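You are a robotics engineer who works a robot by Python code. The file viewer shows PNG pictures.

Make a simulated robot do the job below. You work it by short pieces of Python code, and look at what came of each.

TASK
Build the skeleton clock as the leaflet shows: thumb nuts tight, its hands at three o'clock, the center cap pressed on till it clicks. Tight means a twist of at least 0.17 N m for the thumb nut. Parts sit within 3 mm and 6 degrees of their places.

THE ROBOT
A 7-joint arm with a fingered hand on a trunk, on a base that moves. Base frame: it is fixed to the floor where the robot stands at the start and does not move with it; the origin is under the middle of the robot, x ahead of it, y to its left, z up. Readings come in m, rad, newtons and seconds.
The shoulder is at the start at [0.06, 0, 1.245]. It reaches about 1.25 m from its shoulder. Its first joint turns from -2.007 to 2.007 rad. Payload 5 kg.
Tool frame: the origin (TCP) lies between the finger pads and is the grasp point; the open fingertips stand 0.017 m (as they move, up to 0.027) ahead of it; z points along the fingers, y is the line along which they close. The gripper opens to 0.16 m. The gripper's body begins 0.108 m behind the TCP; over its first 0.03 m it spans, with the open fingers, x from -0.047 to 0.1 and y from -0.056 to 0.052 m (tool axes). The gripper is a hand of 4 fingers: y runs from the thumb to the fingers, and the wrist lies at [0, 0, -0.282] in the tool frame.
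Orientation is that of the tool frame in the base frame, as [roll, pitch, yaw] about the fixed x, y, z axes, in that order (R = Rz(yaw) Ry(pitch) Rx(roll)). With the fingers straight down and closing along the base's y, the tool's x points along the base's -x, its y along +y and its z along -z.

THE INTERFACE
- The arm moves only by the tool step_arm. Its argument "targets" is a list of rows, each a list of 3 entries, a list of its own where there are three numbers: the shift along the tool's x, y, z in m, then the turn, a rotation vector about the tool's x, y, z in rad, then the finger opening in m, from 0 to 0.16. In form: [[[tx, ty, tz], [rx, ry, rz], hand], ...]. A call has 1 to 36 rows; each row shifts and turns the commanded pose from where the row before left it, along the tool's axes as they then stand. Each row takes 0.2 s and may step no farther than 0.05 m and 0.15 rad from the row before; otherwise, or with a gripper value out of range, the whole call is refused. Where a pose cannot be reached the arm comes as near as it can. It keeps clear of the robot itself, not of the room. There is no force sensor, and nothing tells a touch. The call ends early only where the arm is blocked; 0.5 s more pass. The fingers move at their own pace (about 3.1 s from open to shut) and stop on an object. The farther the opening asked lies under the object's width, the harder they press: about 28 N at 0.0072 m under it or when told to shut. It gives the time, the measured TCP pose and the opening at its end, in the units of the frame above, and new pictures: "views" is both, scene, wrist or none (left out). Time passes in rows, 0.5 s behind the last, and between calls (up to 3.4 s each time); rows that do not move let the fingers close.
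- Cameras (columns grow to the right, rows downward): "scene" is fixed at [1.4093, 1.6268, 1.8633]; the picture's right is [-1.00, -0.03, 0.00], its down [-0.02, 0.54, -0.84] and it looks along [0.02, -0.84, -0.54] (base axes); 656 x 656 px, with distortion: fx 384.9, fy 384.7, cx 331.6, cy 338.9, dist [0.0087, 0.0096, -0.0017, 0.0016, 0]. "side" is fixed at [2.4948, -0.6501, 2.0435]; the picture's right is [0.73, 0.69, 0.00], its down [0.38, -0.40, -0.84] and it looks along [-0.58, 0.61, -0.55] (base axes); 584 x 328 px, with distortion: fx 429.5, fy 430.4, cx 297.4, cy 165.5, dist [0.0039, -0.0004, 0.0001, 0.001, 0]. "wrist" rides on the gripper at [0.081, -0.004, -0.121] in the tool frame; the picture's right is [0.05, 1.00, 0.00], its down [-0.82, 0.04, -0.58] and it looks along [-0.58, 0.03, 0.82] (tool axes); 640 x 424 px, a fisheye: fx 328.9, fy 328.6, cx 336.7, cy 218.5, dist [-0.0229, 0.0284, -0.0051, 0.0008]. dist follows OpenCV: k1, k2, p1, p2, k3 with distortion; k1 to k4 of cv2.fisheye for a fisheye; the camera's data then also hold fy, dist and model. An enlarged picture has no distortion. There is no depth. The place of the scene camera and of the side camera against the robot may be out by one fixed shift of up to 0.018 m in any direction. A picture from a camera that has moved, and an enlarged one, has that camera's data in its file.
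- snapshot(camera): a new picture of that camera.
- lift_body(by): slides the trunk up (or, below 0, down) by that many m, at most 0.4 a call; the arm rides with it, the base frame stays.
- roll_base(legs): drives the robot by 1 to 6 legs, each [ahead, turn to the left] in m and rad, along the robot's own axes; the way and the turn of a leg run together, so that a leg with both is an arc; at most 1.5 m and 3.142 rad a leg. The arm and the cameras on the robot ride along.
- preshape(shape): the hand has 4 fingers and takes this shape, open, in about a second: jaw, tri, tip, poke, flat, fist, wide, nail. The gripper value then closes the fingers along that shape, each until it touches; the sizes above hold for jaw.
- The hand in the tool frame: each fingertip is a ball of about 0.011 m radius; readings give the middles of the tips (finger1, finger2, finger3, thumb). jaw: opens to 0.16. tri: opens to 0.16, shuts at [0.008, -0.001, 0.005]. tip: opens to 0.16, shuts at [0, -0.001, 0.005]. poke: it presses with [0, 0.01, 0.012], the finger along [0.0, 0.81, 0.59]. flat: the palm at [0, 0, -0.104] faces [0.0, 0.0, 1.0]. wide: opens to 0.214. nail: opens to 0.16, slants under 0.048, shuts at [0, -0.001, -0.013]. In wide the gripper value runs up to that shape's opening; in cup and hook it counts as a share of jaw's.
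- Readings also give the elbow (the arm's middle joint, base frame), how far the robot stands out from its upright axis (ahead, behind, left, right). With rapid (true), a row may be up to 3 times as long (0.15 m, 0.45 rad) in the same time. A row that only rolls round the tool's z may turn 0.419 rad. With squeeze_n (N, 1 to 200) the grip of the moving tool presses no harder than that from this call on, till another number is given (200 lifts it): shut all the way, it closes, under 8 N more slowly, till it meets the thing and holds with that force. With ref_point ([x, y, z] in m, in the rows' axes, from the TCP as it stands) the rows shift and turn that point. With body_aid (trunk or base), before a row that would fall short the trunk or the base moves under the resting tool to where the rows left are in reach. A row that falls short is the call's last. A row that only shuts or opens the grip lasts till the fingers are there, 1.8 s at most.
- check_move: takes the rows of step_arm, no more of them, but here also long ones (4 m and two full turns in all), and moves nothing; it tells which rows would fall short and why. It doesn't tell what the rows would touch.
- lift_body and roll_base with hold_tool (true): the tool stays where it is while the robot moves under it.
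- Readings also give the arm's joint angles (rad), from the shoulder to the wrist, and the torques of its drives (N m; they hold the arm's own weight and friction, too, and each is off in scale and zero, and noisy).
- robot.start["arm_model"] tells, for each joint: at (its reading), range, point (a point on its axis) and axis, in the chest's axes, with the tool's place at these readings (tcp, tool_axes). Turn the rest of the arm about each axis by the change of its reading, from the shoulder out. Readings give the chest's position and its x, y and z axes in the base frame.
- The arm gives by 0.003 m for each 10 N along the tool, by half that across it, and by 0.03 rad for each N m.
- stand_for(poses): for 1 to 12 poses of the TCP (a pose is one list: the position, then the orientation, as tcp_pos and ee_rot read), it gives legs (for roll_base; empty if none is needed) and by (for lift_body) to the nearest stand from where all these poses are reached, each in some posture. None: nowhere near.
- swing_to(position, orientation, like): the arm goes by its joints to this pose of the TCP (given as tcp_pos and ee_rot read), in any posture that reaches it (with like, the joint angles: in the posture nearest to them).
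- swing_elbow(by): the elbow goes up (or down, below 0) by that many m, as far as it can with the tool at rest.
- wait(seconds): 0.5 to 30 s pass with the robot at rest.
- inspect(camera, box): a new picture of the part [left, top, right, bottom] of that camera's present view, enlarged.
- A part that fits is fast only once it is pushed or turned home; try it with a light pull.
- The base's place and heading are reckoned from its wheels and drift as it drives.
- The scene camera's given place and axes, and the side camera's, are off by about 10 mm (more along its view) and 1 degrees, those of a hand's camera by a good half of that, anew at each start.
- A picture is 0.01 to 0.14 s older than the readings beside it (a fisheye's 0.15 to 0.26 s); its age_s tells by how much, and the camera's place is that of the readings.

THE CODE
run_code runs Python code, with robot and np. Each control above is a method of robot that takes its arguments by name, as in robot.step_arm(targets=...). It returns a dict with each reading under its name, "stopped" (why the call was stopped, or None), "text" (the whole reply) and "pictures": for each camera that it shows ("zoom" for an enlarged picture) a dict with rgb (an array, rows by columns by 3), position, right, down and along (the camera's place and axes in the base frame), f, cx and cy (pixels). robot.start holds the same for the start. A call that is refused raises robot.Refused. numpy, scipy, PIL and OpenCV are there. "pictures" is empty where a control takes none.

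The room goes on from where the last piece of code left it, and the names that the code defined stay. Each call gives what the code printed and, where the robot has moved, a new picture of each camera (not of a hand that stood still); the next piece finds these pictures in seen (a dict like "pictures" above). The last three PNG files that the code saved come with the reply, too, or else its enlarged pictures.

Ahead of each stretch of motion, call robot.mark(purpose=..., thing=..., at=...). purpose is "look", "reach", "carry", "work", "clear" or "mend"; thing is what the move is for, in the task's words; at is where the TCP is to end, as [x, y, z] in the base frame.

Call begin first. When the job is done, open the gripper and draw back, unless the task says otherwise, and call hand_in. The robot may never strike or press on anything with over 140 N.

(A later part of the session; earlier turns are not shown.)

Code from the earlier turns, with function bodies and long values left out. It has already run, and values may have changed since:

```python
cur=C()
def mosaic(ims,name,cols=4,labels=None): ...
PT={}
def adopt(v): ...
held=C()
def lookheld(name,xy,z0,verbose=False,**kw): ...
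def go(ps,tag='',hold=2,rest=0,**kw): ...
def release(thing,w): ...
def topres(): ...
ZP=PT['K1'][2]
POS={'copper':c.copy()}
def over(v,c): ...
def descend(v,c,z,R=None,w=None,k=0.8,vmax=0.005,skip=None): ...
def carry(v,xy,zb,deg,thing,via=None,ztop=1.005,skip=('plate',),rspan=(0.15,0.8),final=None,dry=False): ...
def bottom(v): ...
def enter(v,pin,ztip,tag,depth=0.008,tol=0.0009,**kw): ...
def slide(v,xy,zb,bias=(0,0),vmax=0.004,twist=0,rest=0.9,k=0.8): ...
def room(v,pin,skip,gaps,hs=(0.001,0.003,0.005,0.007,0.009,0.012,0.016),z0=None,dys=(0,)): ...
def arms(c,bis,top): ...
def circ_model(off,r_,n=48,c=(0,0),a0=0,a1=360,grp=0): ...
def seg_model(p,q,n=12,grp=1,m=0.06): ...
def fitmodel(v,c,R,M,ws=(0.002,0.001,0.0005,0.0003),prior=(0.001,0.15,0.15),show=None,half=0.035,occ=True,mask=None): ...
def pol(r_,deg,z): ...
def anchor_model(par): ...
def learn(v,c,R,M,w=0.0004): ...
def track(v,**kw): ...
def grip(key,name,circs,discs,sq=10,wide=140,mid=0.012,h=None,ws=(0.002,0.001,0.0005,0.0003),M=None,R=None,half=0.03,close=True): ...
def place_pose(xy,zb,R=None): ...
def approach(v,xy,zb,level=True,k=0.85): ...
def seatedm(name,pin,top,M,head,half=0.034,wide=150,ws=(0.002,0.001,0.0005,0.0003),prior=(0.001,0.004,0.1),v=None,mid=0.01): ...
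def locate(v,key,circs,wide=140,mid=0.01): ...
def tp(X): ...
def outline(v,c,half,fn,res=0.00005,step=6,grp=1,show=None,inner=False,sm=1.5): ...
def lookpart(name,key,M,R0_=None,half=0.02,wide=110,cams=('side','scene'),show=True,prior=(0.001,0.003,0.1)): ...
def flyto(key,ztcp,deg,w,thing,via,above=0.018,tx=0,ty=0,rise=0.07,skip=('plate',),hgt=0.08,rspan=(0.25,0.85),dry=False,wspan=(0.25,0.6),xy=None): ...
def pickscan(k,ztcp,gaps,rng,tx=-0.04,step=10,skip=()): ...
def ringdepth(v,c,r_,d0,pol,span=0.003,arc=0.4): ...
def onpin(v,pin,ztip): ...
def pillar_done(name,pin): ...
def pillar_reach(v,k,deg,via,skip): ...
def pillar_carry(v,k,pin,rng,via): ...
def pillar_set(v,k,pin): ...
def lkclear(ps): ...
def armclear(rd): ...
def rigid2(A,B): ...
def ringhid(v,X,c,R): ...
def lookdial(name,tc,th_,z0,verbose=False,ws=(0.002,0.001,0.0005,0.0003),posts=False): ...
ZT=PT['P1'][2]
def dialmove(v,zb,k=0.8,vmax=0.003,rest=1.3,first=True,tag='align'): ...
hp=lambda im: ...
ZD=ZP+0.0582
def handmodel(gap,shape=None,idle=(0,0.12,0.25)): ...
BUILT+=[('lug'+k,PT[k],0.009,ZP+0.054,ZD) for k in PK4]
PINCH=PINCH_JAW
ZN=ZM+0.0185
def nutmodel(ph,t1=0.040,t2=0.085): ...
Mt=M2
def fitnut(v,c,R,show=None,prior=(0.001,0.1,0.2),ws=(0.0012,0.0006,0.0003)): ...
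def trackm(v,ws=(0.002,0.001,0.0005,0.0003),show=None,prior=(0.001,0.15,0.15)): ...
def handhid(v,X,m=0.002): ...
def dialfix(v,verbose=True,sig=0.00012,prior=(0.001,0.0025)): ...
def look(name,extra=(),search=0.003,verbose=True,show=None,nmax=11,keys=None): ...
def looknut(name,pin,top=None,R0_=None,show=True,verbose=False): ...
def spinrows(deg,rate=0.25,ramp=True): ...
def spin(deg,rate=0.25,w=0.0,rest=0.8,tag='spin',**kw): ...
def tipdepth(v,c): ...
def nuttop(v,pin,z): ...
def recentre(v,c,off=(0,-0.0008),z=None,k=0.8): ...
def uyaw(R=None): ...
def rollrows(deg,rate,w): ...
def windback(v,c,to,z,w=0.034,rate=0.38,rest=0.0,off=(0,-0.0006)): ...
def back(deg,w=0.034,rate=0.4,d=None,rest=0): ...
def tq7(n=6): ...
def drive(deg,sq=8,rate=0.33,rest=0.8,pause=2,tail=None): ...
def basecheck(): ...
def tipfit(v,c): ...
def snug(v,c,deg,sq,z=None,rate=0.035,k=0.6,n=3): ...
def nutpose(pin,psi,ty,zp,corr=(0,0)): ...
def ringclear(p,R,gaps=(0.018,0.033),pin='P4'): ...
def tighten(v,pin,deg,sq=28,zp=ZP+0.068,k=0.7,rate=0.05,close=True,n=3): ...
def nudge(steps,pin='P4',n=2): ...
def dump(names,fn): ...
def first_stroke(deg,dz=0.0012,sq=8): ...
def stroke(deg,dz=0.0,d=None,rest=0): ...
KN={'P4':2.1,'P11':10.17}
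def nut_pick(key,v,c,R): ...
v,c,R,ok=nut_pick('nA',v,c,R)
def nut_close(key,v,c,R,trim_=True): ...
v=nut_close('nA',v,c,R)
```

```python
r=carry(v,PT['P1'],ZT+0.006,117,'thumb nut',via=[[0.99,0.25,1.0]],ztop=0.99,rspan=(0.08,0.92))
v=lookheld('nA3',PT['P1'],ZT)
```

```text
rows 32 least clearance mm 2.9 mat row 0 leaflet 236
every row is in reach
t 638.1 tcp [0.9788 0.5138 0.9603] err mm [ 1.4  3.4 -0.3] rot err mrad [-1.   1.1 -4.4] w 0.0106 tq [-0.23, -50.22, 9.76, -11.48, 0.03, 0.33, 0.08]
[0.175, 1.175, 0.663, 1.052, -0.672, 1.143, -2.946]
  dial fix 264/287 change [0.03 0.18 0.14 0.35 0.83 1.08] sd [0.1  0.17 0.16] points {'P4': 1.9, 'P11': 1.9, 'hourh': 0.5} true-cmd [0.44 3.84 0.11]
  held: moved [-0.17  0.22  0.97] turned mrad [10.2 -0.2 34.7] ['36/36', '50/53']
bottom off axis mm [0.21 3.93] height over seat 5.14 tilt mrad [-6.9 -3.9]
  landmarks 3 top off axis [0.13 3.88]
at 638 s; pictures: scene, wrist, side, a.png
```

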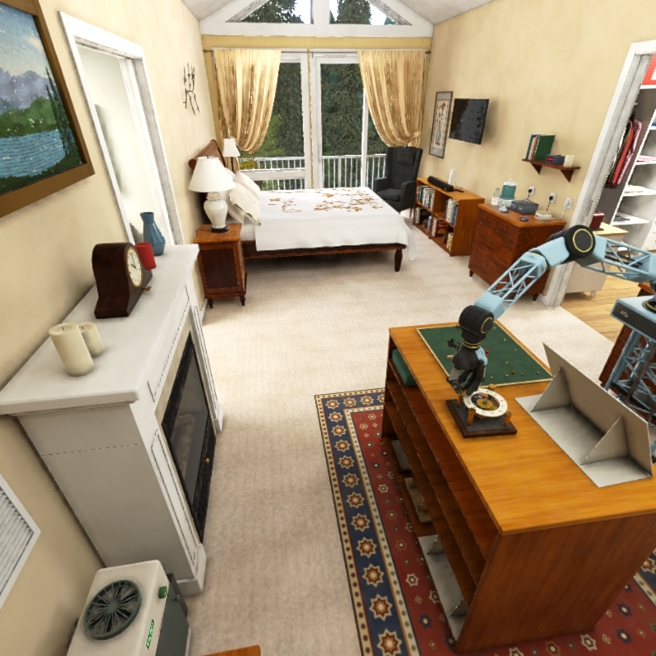

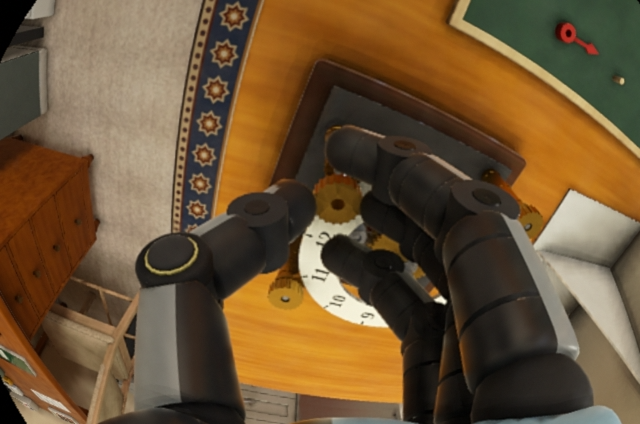

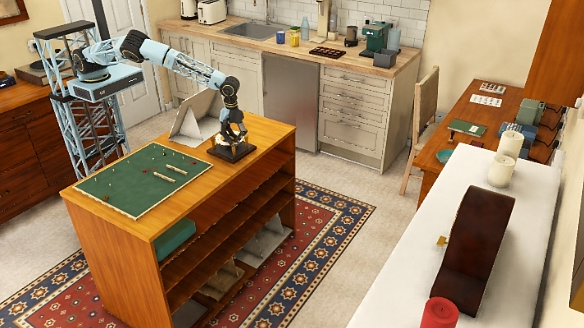

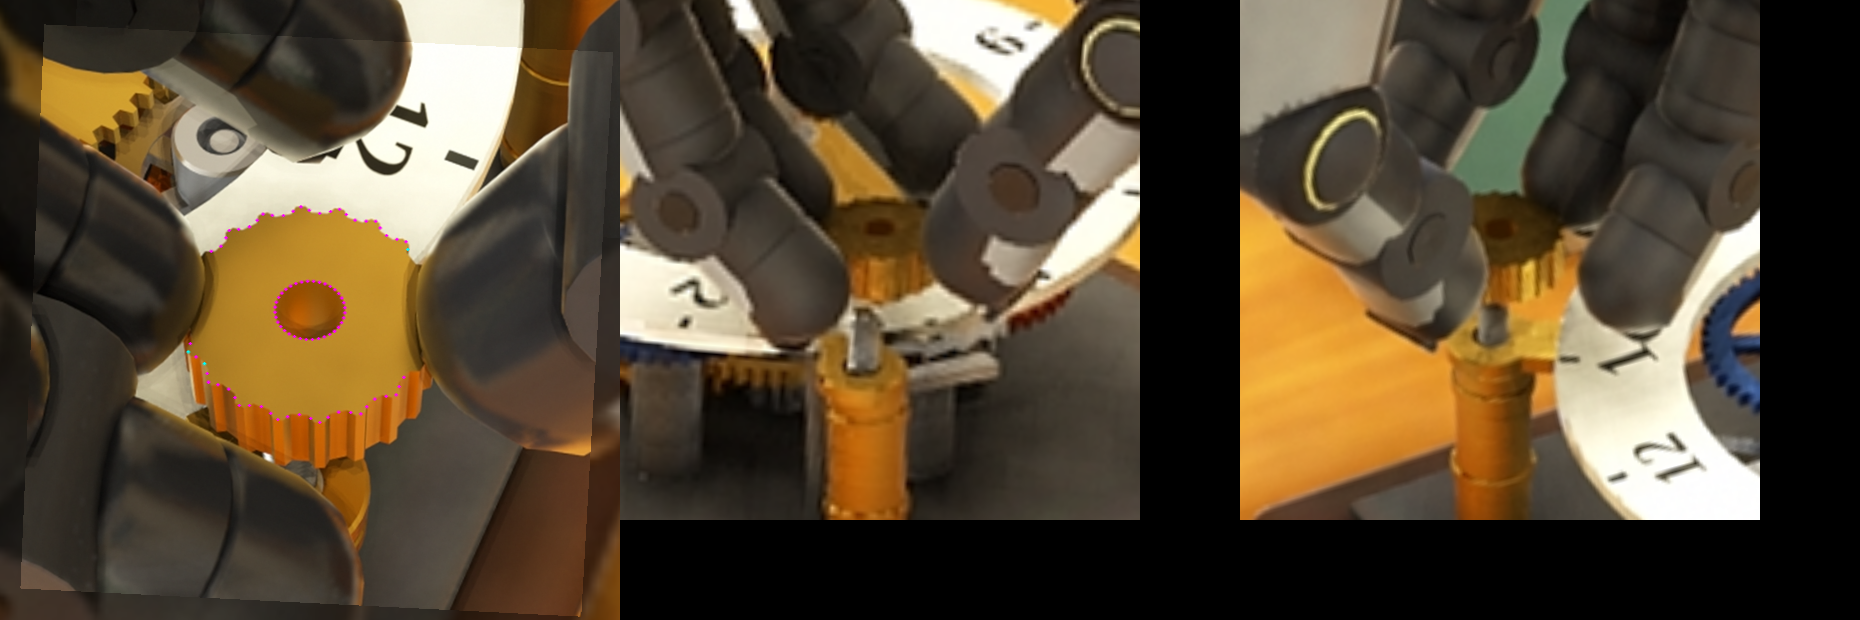

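```python
v=enter(v,'P1',ZT,'nA4',depth=0.0064,tol=0.0011)
c=v.tp+v.tR@held.c
print('bottom over dial',round((bottom(v)[2]-ZD)*1e3,2),'tcp',round((v.tp[2]-ZP)*1e3,2),'tip depth',tipdepth(v,c))
print(robot.check_move(targets=rollrows(380,0.33,0.0))['text'].split('\n')[0])
```

```text
t 640.4 tcp [0.9779 0.5098 0.9583] err mm [ 0.2 -1.1  0.2] rot err mrad [-1.  -1.4  0.1] w 0.0106 tq [-0.17, -50.51, 9.71, -11.65, 0.01, 0.28, 0.1]
  dial fix 268/302 change [0.02 0.03 0.2  1.03 0.88 0.71] sd [0.11 0.23 0.18] points {'P11': 2.2, 'hourh': 0.2} true-cmd [ 0.14 -1.75  0.76]
  held: moved [ 0.09  0.01 -0.16] turned mrad [-1.4  0.2  0.3] ['36/36', '52/54']
bottom off axis mm [ 0.18 -1.26] height over seat 3.42 tilt mrad [-5.7 -2.8]
  landmarks 2 top off axis [ 0.11 -1.3 ]
t 642.5 tcp [0.9786 0.5103 0.9565] err mm [ 0.9  0.  -0.7] rot err mrad [-0.7 -1.5  0.1] w 0.0106 tq [-0.07, -50.25, 9.81, -11.49, 0.05, 0.3, 0.07]
  dial fix 267/302 change [0.03 0.13 0.15 0.39 0.86 0.84] sd [0.1  0.23 0.18] points {'P11': 2.0, 'hourh': 0.2} true-cmd [-0.01 -0.55  0.04]
  held: moved [-0.1  -0.02  0.21] turned mrad [ 0.5  0.6 -0.4] ['36/36', '50/53']
bottom off axis mm [-0.   -0.65] height over seat 1.64 tilt mrad [-6.5 -2.6]
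  landmarks 2 top off axis [-0.08 -0.68]
t 644.4 tcp [0.9785 0.5104 0.9497] err mm [0.8 0.2 0.5] rot err mrad [-0.7 -1.4  0.1] w 0.0105 tq [-0.29, -48.96, 9.09, -10.5, 0.02, 0.4, 0.08]
  dial fix 268/304 change [0.01 0.07 0.18 0.91 1.03 0.87] sd [0.09 0.24 0.18] points {'P11': 2.2, 'hourh': 0.2} true-cmd [-0.68 -0.22  0.9 ]
  held: moved [-0.32 -0.1   0.46] turned mrad [79.4 36.5 54.4] ['36/36', '45/49']
bottom off axis mm [ 0.31 -0.1 ] height over seat -5.91 tilt mrad [-94.4  -2.1]
  landmarks 2 top off axis [-0.82 -0.12]
bottom over dial 5.9 tcp 83.41 tip depth (np.float64(6.12), 3.0)
every row is in reach
at 644 s; pictures: scene, wrist, side, a.png
```

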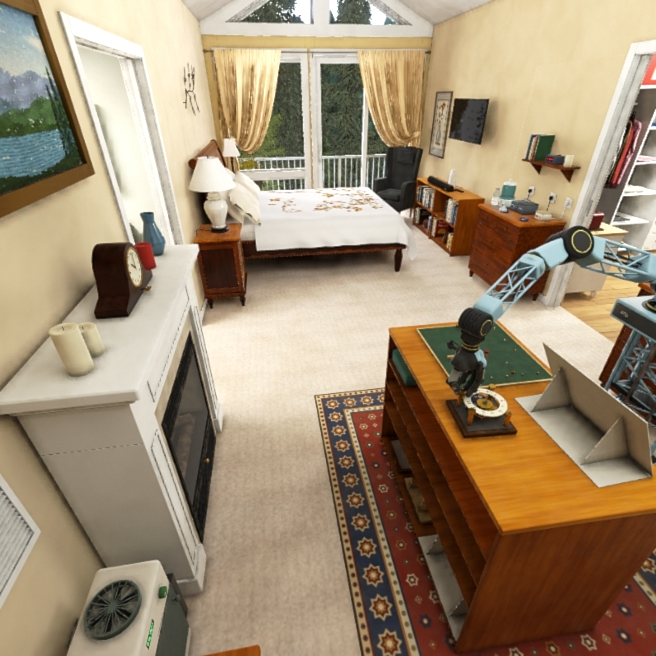

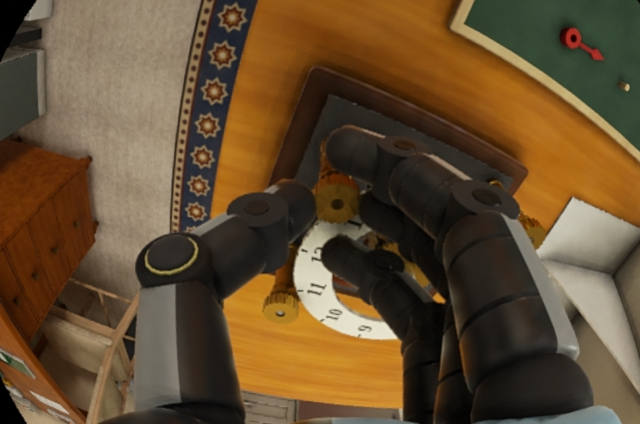

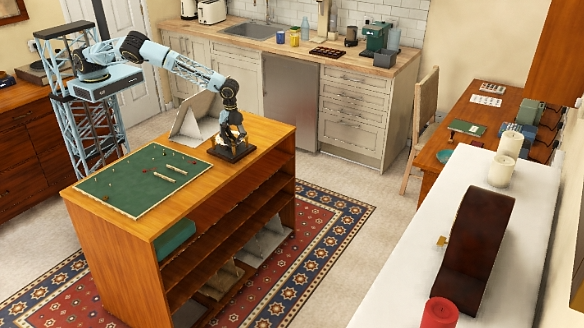

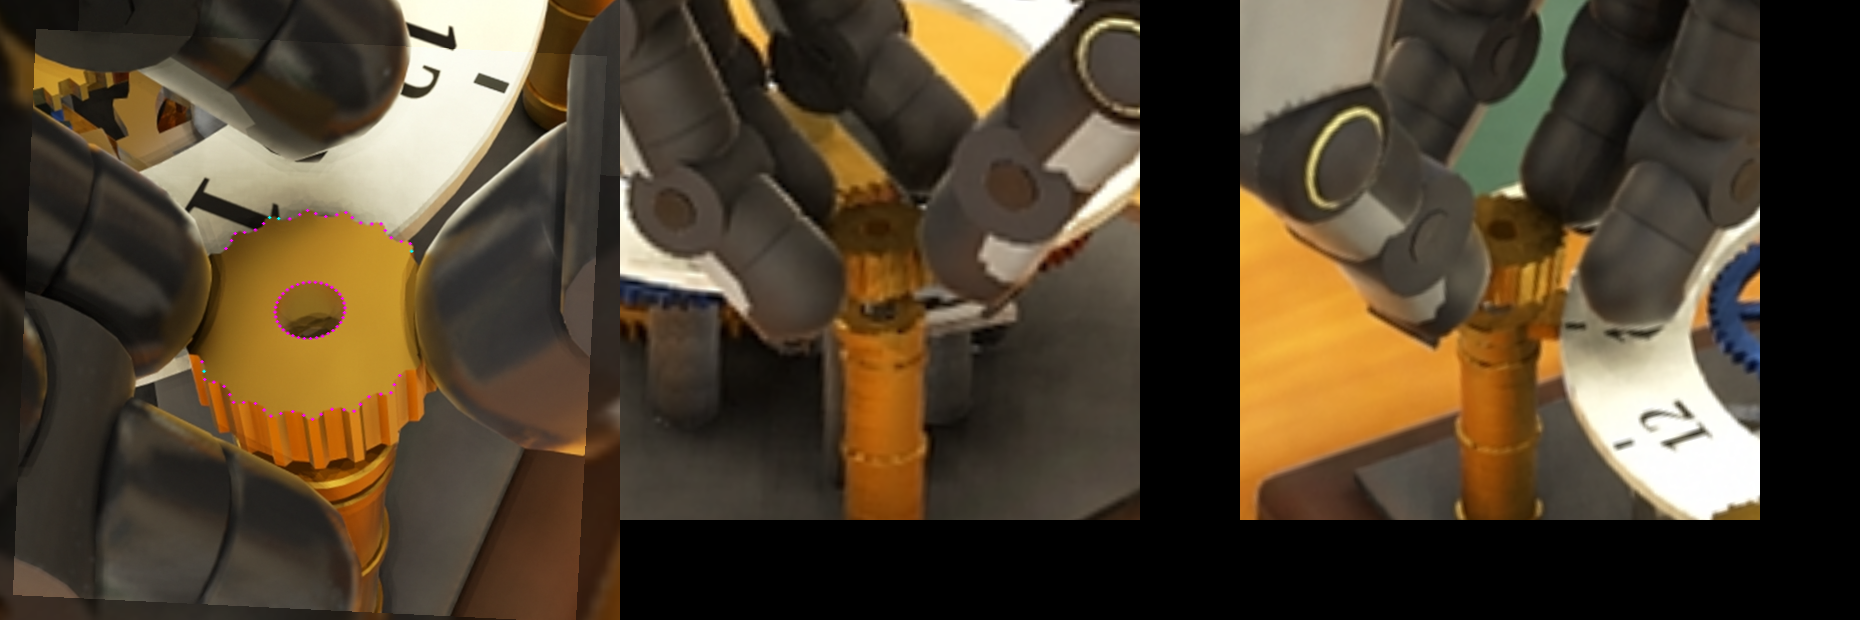

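```python
robot.mark(purpose='work',thing='thumb nut',at=list(np.r_[PT['P1'][:2],ZP+0.080]))
tg=recentre(v,np.r_[PT['P1'][:2],0],off=(0,-0.0006),z=ZP+0.0802)
r=go([(cur.p,cur.R,0.033),(tg,cur.R,0.033)],'ease',hold=0,rest=0.5);held.on=False
v,c,R=looknut('nA5','P1');print('tip depth',tipdepth(v,c))
```

```text
t 646.8 tcp [0.9781 0.5105 0.9452] err mm [ 0.8  0.8 -1.7] rot err mrad [-1.  -1.2  0.1] w 0.0335 tq [-0.36, -50.74, 9.53, -11.14, 0.03, 0.31, 0.09]
  dial fix 265/411 change [-0.06  0.15  0.21 -0.38 -1.09  0.41] sd [0.07 0.2  0.15] points {'Bescape': 2.1, 'P11': 1.8, 'Bcopper': 1.1, 'TPk': 1.5, 'hourh': 0.1, 'P8': 0.9} true-cmd [ 0.17  0.77 -0.74]
  nut: off axis [-0.12  0.05] over seat 5.06 tilt [-3.  0.] knurl 2.12 ['36/36', '75/80'] in tool [ 0.59 -0.03  4.21] tcp over plate 79.46 yaw 116.7
tip depth (np.float64(4.96), 48.8)
at 647 s; pictures: scene, wrist, side, a.png
```

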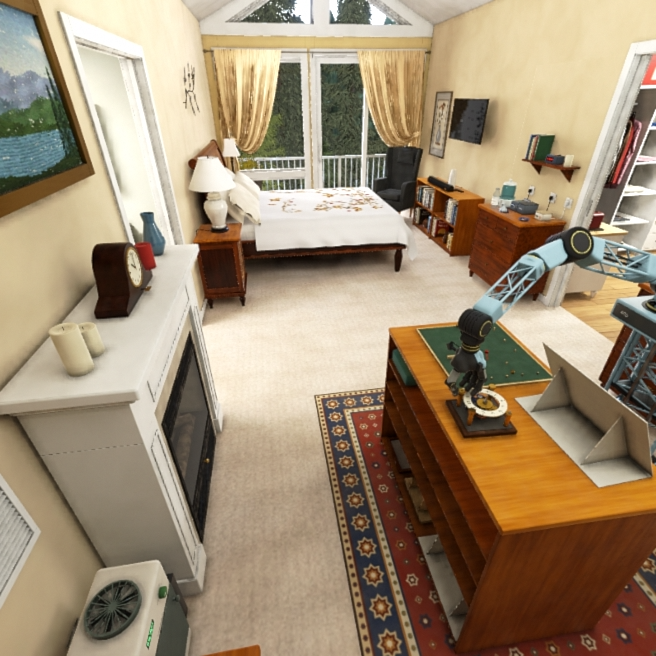

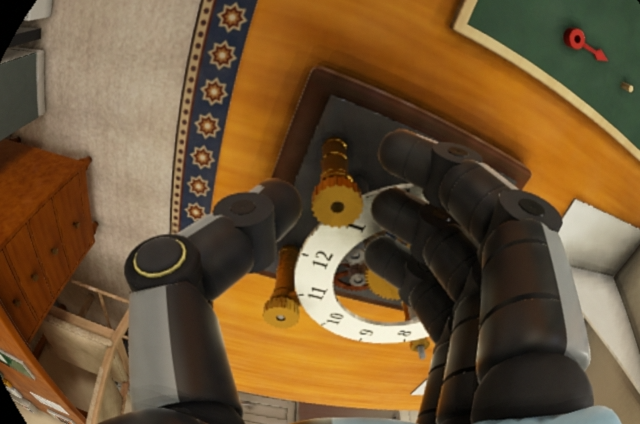

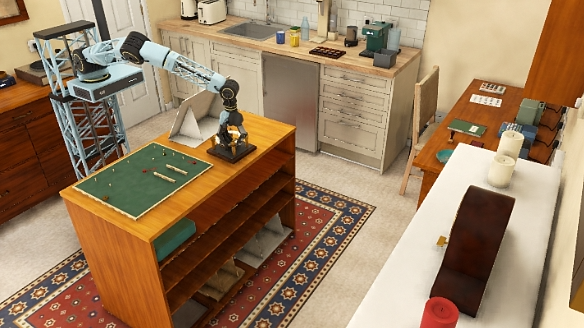

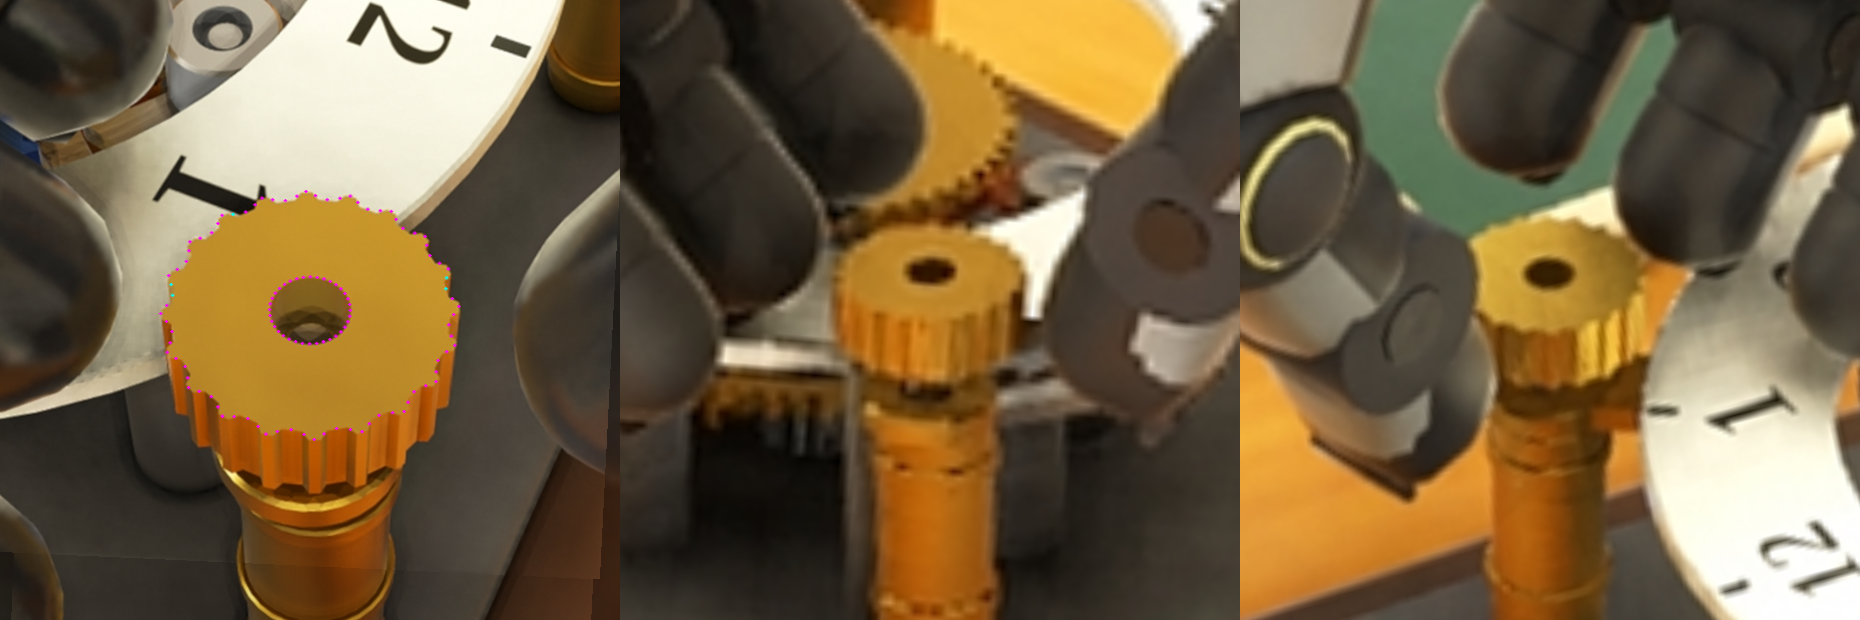

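```python
r=drive(380,sq=8,pause=5,rest=0.5)
v,c,R=looknut('nA6','P1',show=False);td=tipdepth(v,c);print('tip depth',td)
if not r['stopped'] and td[0]<4.2:
    r=back(380,w=0.034,d=np.r_[(PT['P1']-cur.p)[:2]*0,-0.0008])
    r=drive(380,sq=8,pause=5,rest=0.5)
    v,c,R=looknut('nA7','P1');print('tip depth',tipdepth(v,c))
```

```text
t 654.0 tcp [0.9798 0.5108 0.9455] err mm [ 2.5  1.1 -1.4] rot err mrad [-2.5 -6.7  1.1] w 0.0107 tq [0.05, -47.69, -14.18, -9.43, -0.44, 0.77, 0.07]
  j7 3.014
  dial fix 118/177 change [-0.14  0.22 -0.04  0.54  1.84 -0.78] sd [0.14 0.16 0.18] points {'P4': 2.8, 'P11': 1.7} true-cmd [ 1.25  0.46 -1.27]
  nut: off axis [-0.12  0.22] over seat 3.78 tilt [1. 1.] knurl 0.24 ['36/36', '51/52'] in tool [-0.06  0.79  4.96] tcp over plate 78.93 yaw -263.2
tip depth (np.float64(3.92), 70.0)
t 659.8 tcp [0.9779 0.5109 0.9448] err mm [ 0.6  1.2 -1.3] rot err mrad [ 0.8 -2.5  7.1] w 0.0342 tq [-0.55, -50.12, 9.73, -11.48, 0.19, 0.36, 0.09]
t 667.1 tcp [0.9798 0.5106 0.9464] err mm [2.5 0.9 0.3] rot err mrad [  2.9 -10.1  -4.9] w 0.0098 tq [0.32, -48.24, -14.96, -9.03, -0.66, 0.9, 0.09]
  j7 3.018
  dial fix 137/177 change [-0.05  0.18 -0.01  0.76  1.57 -0.07] sd [0.14 0.15 0.18] points {'P4': 2.1, 'P11': 1.7} true-cmd [ 1.28  0.43 -0.17]
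  nut: off axis [-0.09  0.06] over seat 2.94 tilt [-1.  2.] knurl 14.27 ['36/36', '51/55'] in tool [0.08 0.79 6.11] tcp over plate 79.23 yaw -263.6
tip depth (np.float64(2.88), 93.1)
at 667 s; pictures: scene, wrist, side, a.png
```

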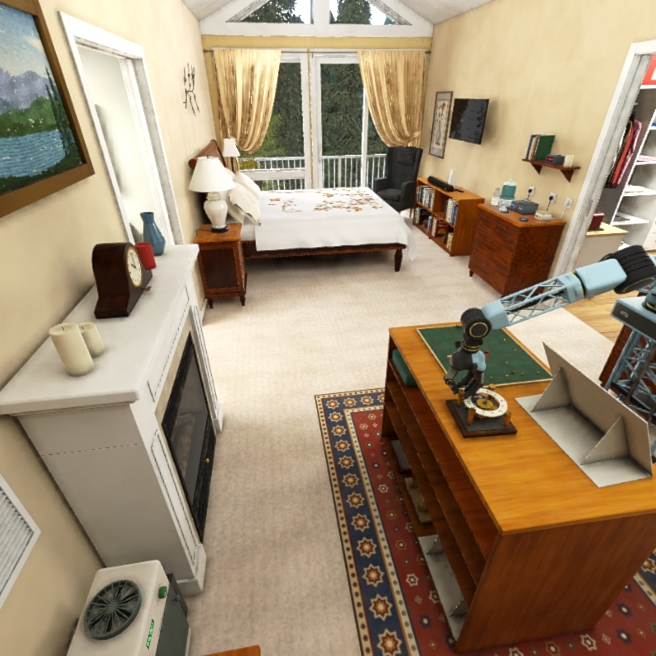

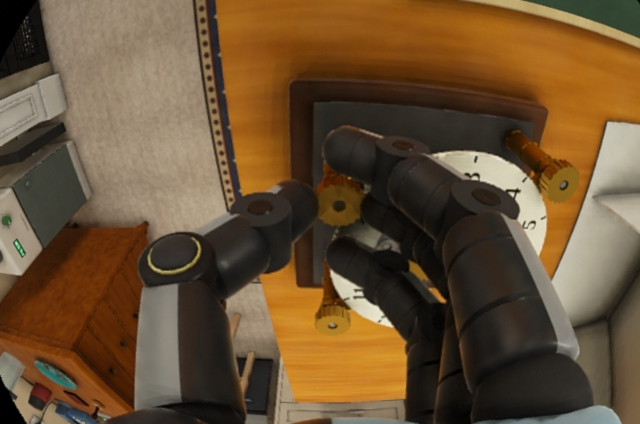

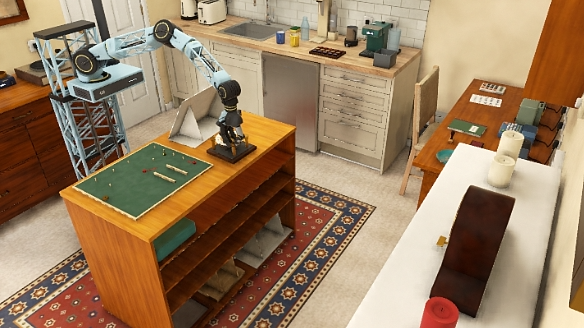

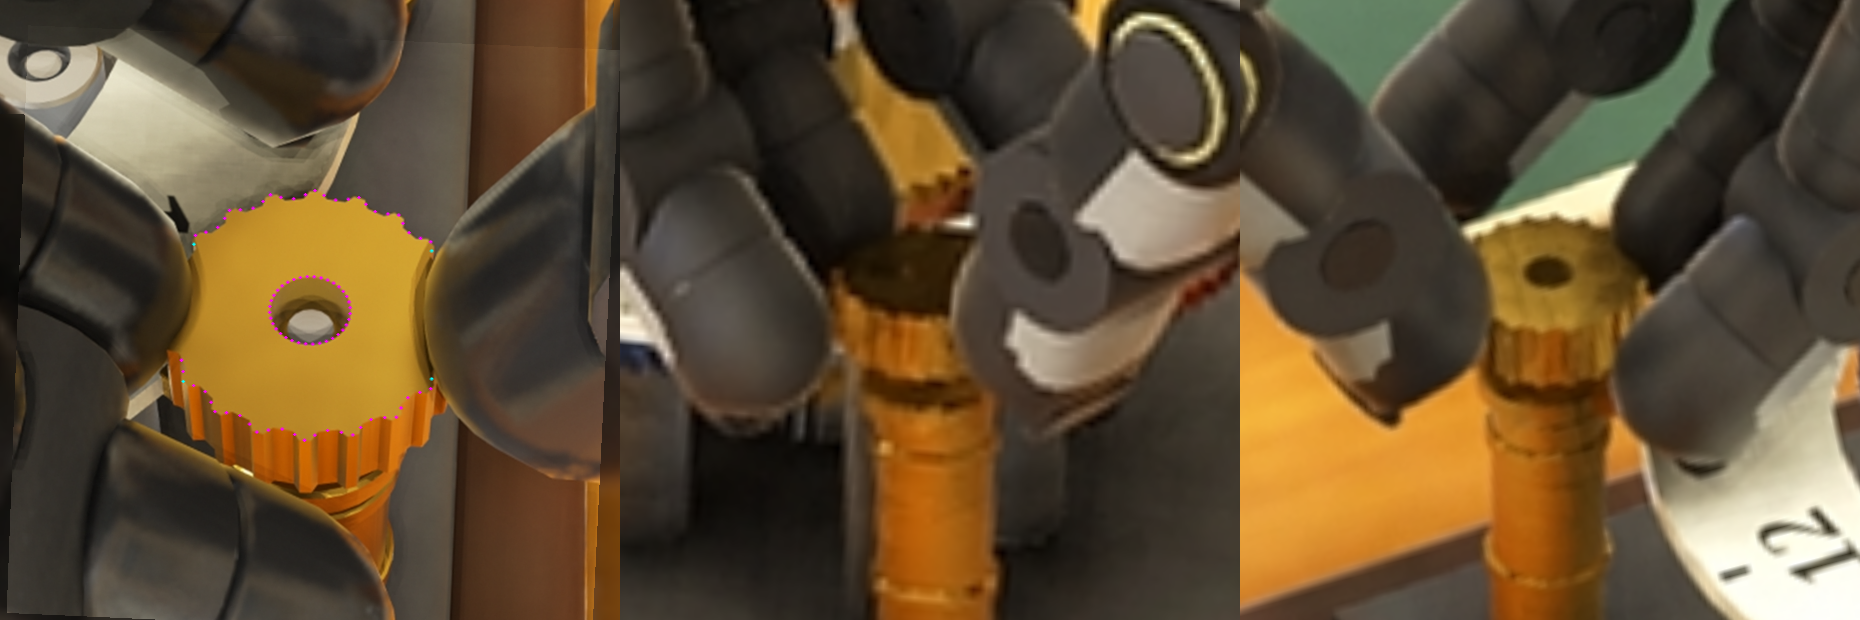

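```python
r=back(380,w=0.034,d=np.array([-0.0008,-0.0003,-0.0006]))
if not r['stopped']: r=drive(380,sq=8,pause=5,rest=0)
if not r['stopped']: r=back(380,w=0.034)
if not r['stopped']: r=drive(380,sq=8,pause=5,rest=0.5)
v,c,R=looknut('nA8','P1');print('tip depth',tipdepth(v,c),tipfit(v,c))
```

```text
t 673.0 tcp [0.9792 0.5088 0.9447] err mm [ 2.7 -0.6 -0.8] rot err mrad [ 2.2 -5.2  6.1] w 0.0349 tq [-1.34, -50.15, 10.42, -10.97, 0.04, 0.18, 0.1]
t 679.6 tcp [0.9785 0.5088 0.9468] err mm [ 2.  -0.6  1.3] rot err mrad [-2.5 -6.7 -2.9] w 0.0119 tq [0.33, -47.88, -14.08, -9.83, -0.43, 0.64, 0.08]
  j7 3.018
t 685.3 tcp [0.9777 0.5097 0.9445] err mm [ 1.2  0.3 -1. ] rot err mrad [ 3.5 -5.6  5.1] w 0.0341 tq [-0.29, -50.3, 9.8, -10.8, 0.09, 0.24, 0.1]
t 692.9 tcp [0.9789 0.5103 0.9462] err mm [2.4 0.9 0.7] rot err mrad [  0.5  -7.4 -10.9] w 0.0103 tq [0.13, -46.41, -13.57, -9.52, -0.29, 0.5, 0.1]
  j7 3.025
  dial fix 97/183 change [-0.05  0.16 -0.1   1.94  2.77 -0.74] sd [0.09 0.12 0.16] points {'P1': 1.2, 'P4': 2.5, 'P11': 1.8} true-cmd [0.79 1.08 1.26]
  nut: off axis [-0.1   0.23] over seat 0.48 tilt [ 3. -4.] knurl 0.58 ['36/36', '54/54'] in tool [ 0.39 -0.53  9.37] tcp over plate 80.06 yaw -263.9
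tip depth (np.float64(0.88), 105.2) (np.float64(0.864), np.float64(1.992), np.float64(1.0))
at 695 s; pictures: scene, wrist, side, a.png
```

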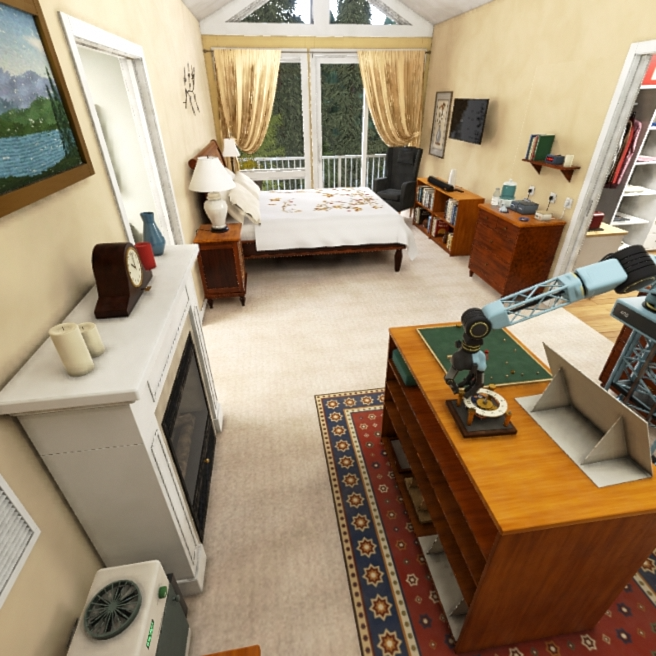

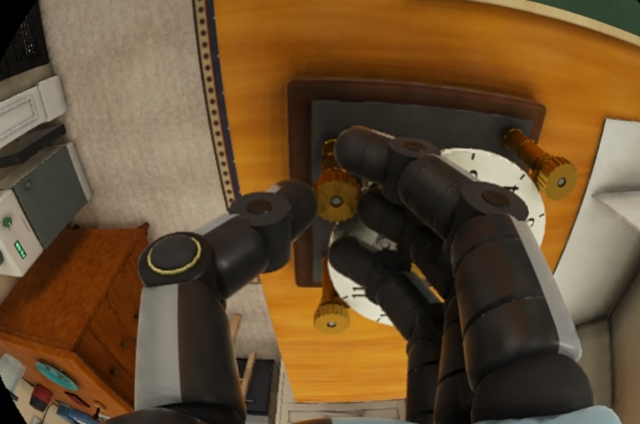

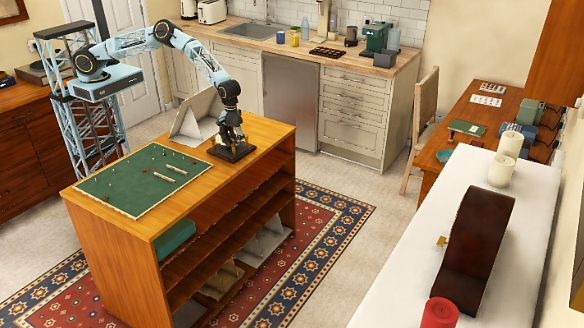

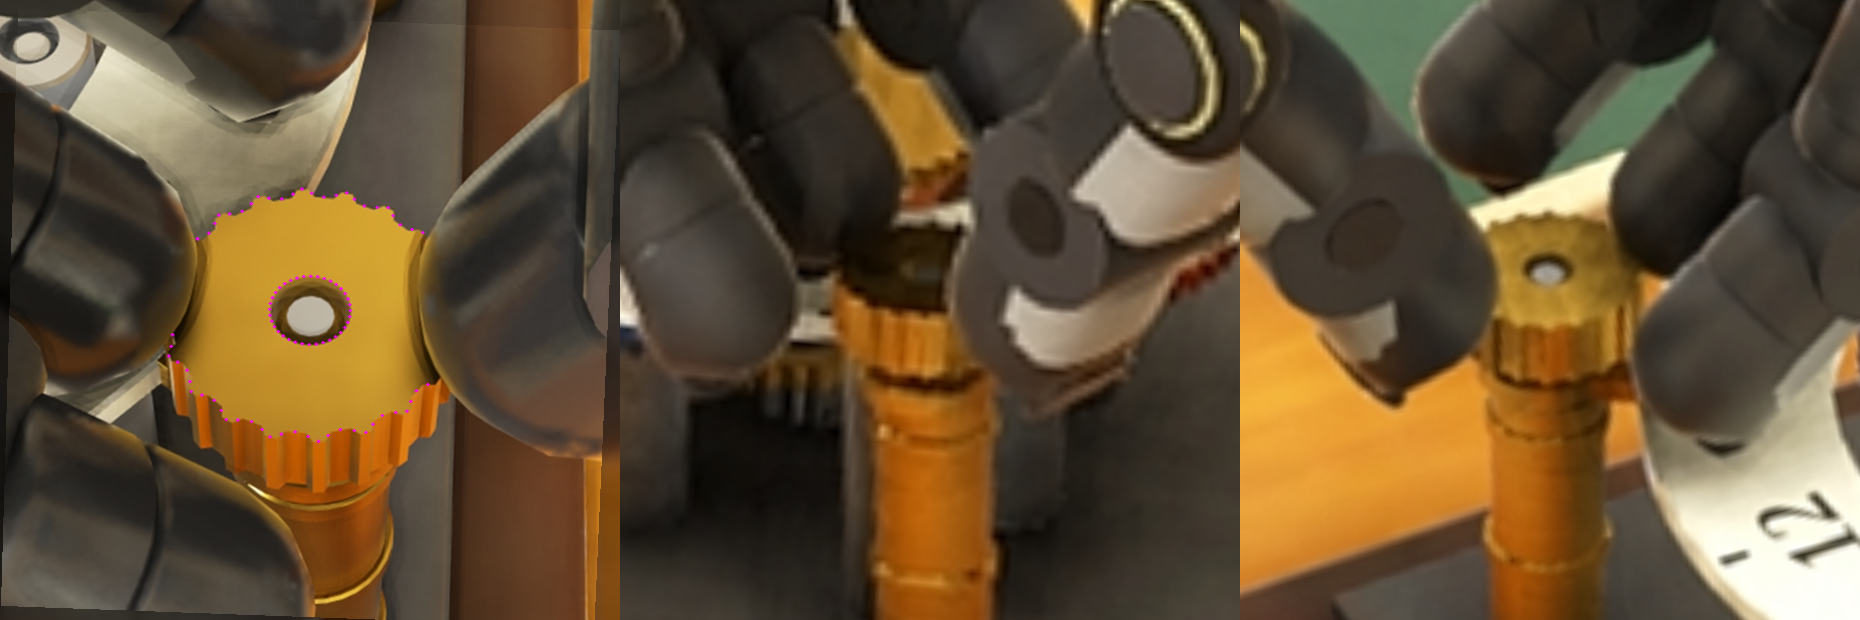

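```python
KN['P1']=0.58
BUILT.append(('nutP1',PT['P1'].copy(),0.0125,ZD,ZD+0.012))
r=release('thumb nut',0.034)
r=flyto('nB',ZN,-65,0.038,'thumb nut',via=[[0.90,0.20,1.0]],above=0.015,rise=0.05,skip=('plate','P1','pilP1','nutP1','lugP1'),hgt=0.07,rspan=(0.07,0.88))
v,c,R=lookpart('nB0','nB',Mt,half=0.03)
```

```text
t 696.8 tcp [0.9775 0.5108 0.9444] err mm [ 1.   1.4 -1.1] rot err mrad [-0.8 -4.5 -3.9] w 0.0326 tq [-0.18, -50.02, -14.64, -11.09, -0.03, 0.31, 0.1]
rows 34 least clearance mm 7.2 ring row 0 leaflet 193
every row is in reach
t 705.3 tcp [ 0.827  -0.1108  0.8838] err mm [-0.6  2.2 -1.6] rot err mrad [ 1.1 -2.4 -7.1] w 0.0352 tq [-0.53, -45.18, 0.29, -10.85, 0.07, 0.26, 0.12]
[0.757, 0.962, 0.117, 1.522, -0.155, 0.674, -0.794]
  part seen at [ 0.25 -0.45 -0.85] ['36/36', '78/80'] landmarks 1 tcp over mat 31.62 tcp over part top 20.49
part off the pinch (tool x,y) mm [-3.1  -0.02] pinch over top 15.29 balls (read) over top [12.9 15.7] tilt [1.6 2.3]
at 705 s; pictures: scene, wrist, side, a.png
```

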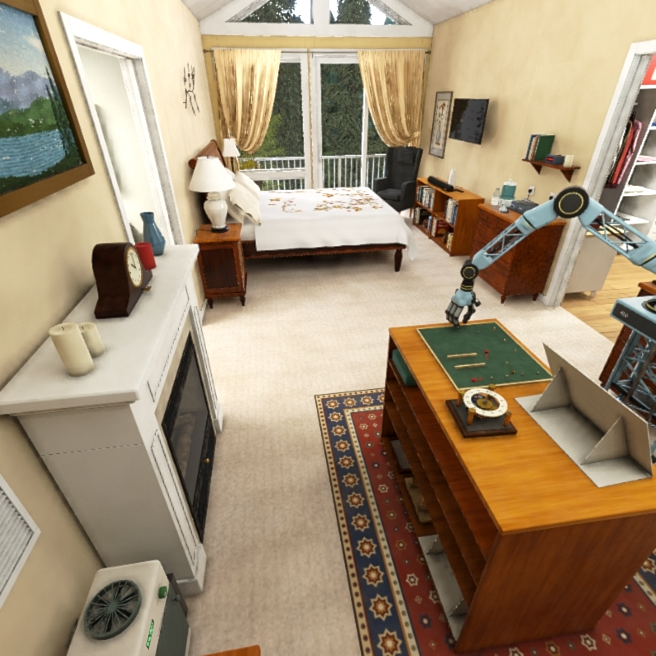

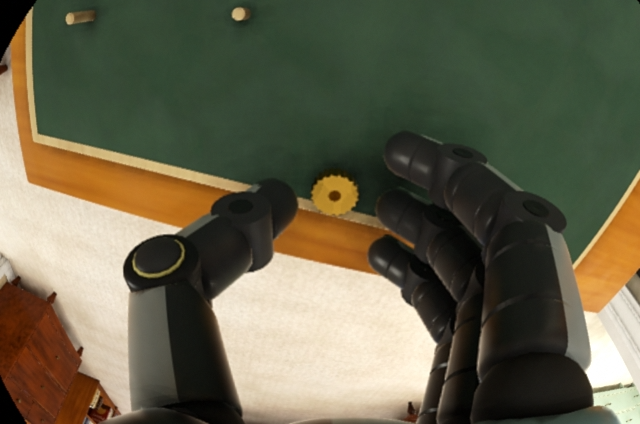

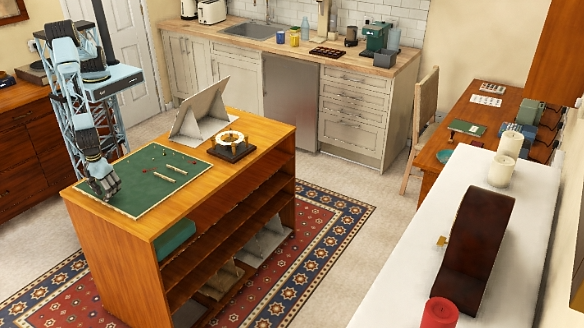

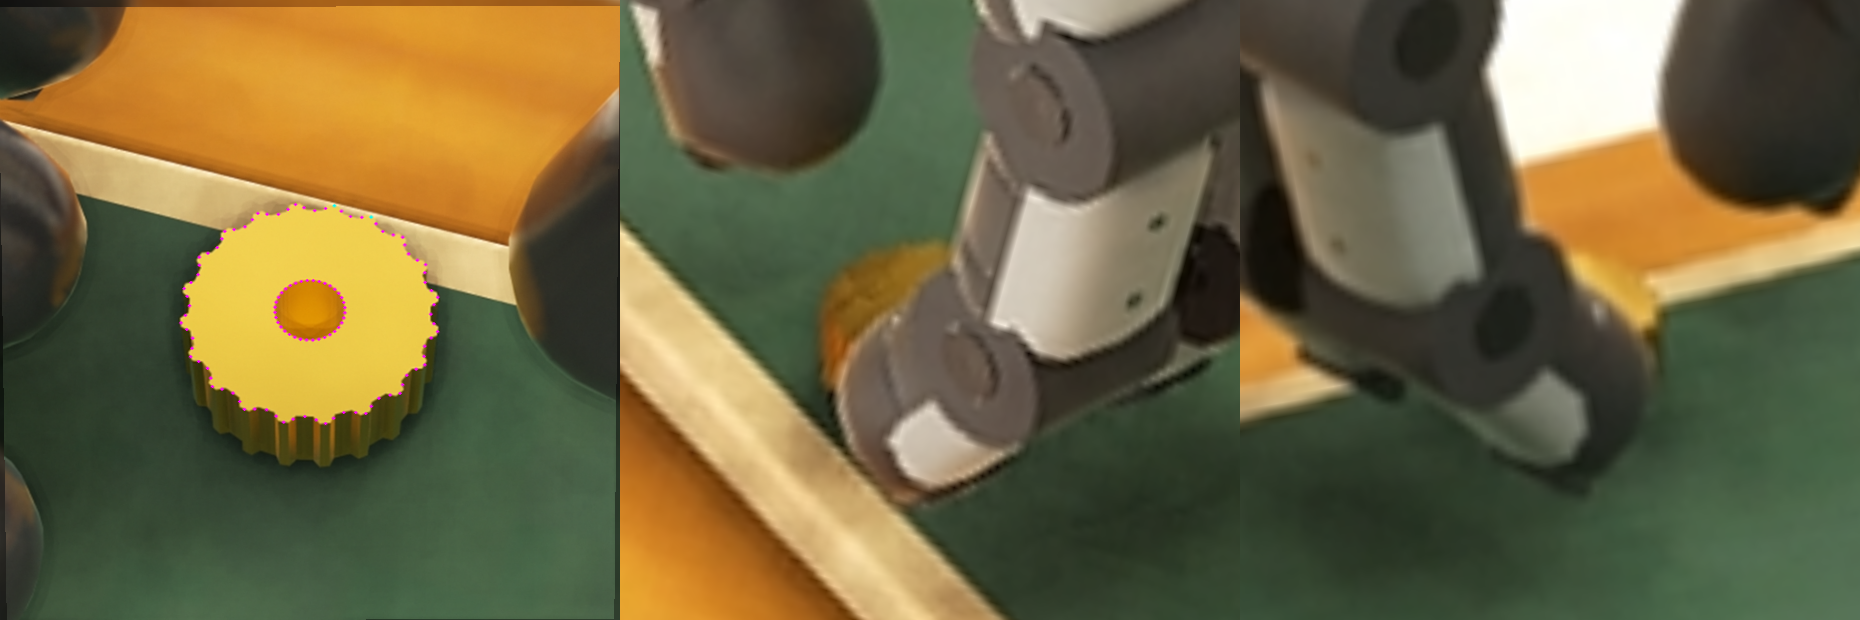

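```python
POS['nB']=c.copy()
r=descend(v,c,c[2]+0.0009,w=0.034)
v,c,R=lookpart('nB1','nB',Mt,R0_=R,half=0.03,cams=());d=over(v,c)
good=abs(d[0])<0.0011 and abs(d[1])<0.002 and abs(v.tp[2]-c[2]-0.0055)<0.0011
if abs(d[0])<0.003 and abs(d[1])<0.003:
    v=nut_close('nB',v,c,R,trim_=not good)
    for deg in (124,130,136):
        print(deg);carry(v,PT['P8'],ZT+0.006,deg,'thumb nut',via=[[0.88,0.28,1.0]],ztop=0.995,rspan=(0.08,0.92),dry=True)
```

```text
t 707.4 tcp [ 0.828  -0.1122  0.8711] err mm [0.5 0.7 2. ] rot err mrad [-1.2 -0.7 -0.1] w 0.0335 tq [-0.4, -45.72, 0.17, -10.92, 0.05, 0.22, 0.09]
  part seen at [-0.33  0.59  1.12] ['36/36', '77/80'] landmarks 1 tcp over mat 18.85 tcp over part top 6.61
part off the pinch (tool x,y) mm [-0.53 -0.74] pinch over top 1.4 balls (read) over top [0.9 2.7] tilt [1.  1.7]
part off the pinch (tool x,y) mm [-0.53 -0.74] pinch over top 1.4 balls (read) over top [0.9 2.7] tilt [1.  1.7]
t 710.1 tcp [ 0.829  -0.1135  0.8696] err mm [ 1.4 -0.8 -0.3] rot err mrad [-0.7 -1.3  0.4] w 0.0136 tq [-0.62, -45.27, 0.22, -10.54, 0.14, 0.22, 0.09]
[[0.0303, 0.008, 0.0061], [0.0004, 0.0219, 0.0068], [-0.0298, 0.0081, 0.0056], [-0.0007, -0.0223, 0.0039]]
  held: moved [  8.75   0.07 -15.11] turned mrad [-76.9 105.6 -98.7] ['3/36', '24/80']
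bottom off axis mm [-3.4  9.5] height over seat 15.46 tilt mrad [ -17.7 -128.2]
  top in tool [10.49 -2.07 -9.61]
124
rows 35 least clearance mm -0.2 ring row 34 leaflet 99
every row is in reach
130
rows 35 least clearance mm -0.4 ring row 34 leaflet 102
every row is in reach
136
rows 36 least clearance mm -0.4 ring row 35 leaflet 103
every row is in reach
at 710 s; pictures: scene, wrist, side, a.png
```

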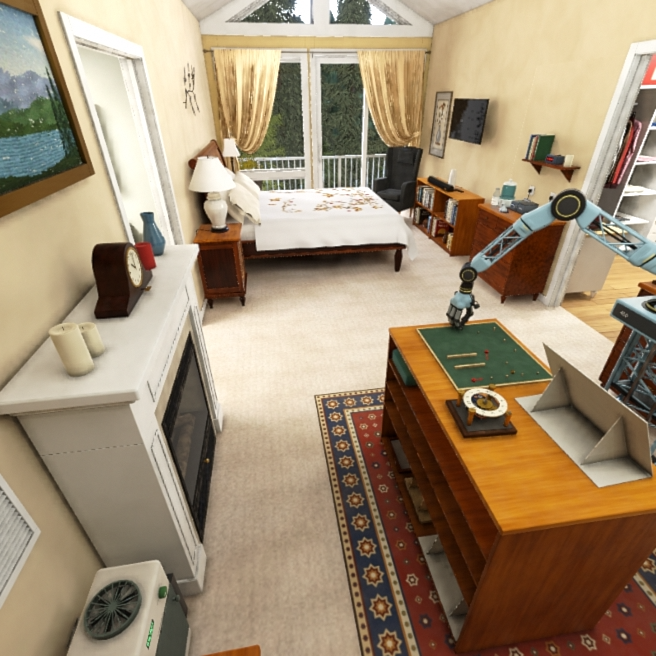

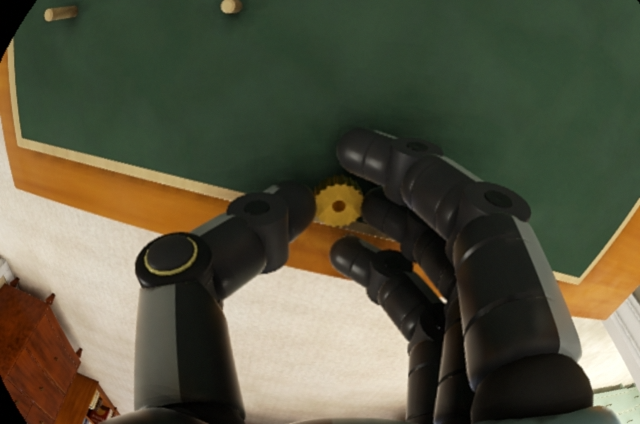

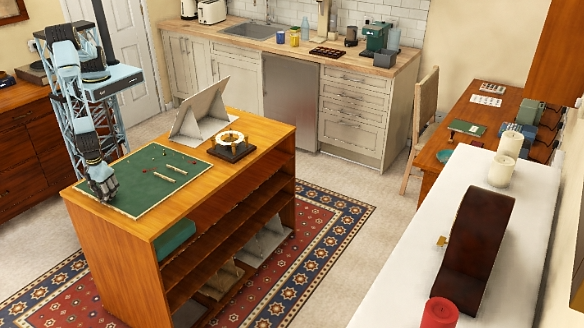

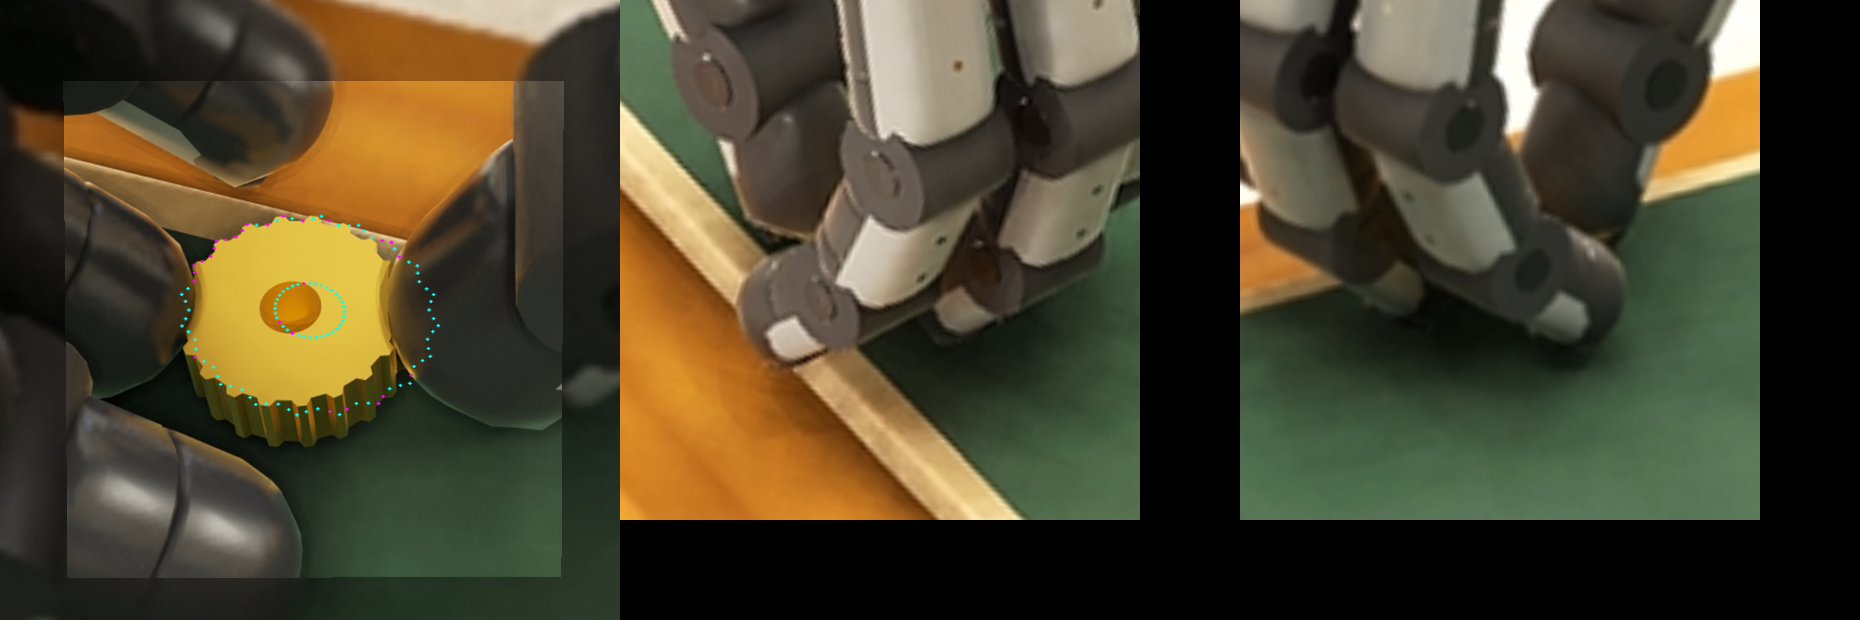

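```python
best=None
for y0 in (0,0.001,-0.001):
    sh=[];c2,R2,info=fitnut(v,v.tp+v.tR@np.array([0.0002,y0,0.0056]),R,show=sh,prior=(0.001,0.05,0.2));sc=sum(int(i.split('/')[0]) for i in info)
    if best is None or sc>best[0]: best=(sc,c2,R2,info,sh)
_,c2,R2,info,sh=best
held.c=v.tR.T@(c2-v.tp);held.R=v.tR.T@R2;held.a=held.R[:,2].copy();print(info,held.c*1e3,held.a);mosaic(sh,'a.png')
for deg in (124,130,136):
    print(deg);carry(v,PT['P8'],ZT+0.006,deg,'thumb nut',via=[[0.88,0.28,1.0]],ztop=0.995,rspan=(0.08,0.92),dry=True)
```

```text
['36/36', '53/57'] [0.6866 0.6235 5.007 ] [ 0.0001  0.0842 -0.9964]
124
rows 35 least clearance mm 3.0 mat row 0 leaflet 122
every row is in reach
130
rows 35 least clearance mm 3.2 mat row 0 leaflet 123
every row is in reach
136
rows 36 least clearance mm 3.1 mat row 0 leaflet 124
every row is in reach
at 710 s; pictures: scene, wrist, side, a.png
```

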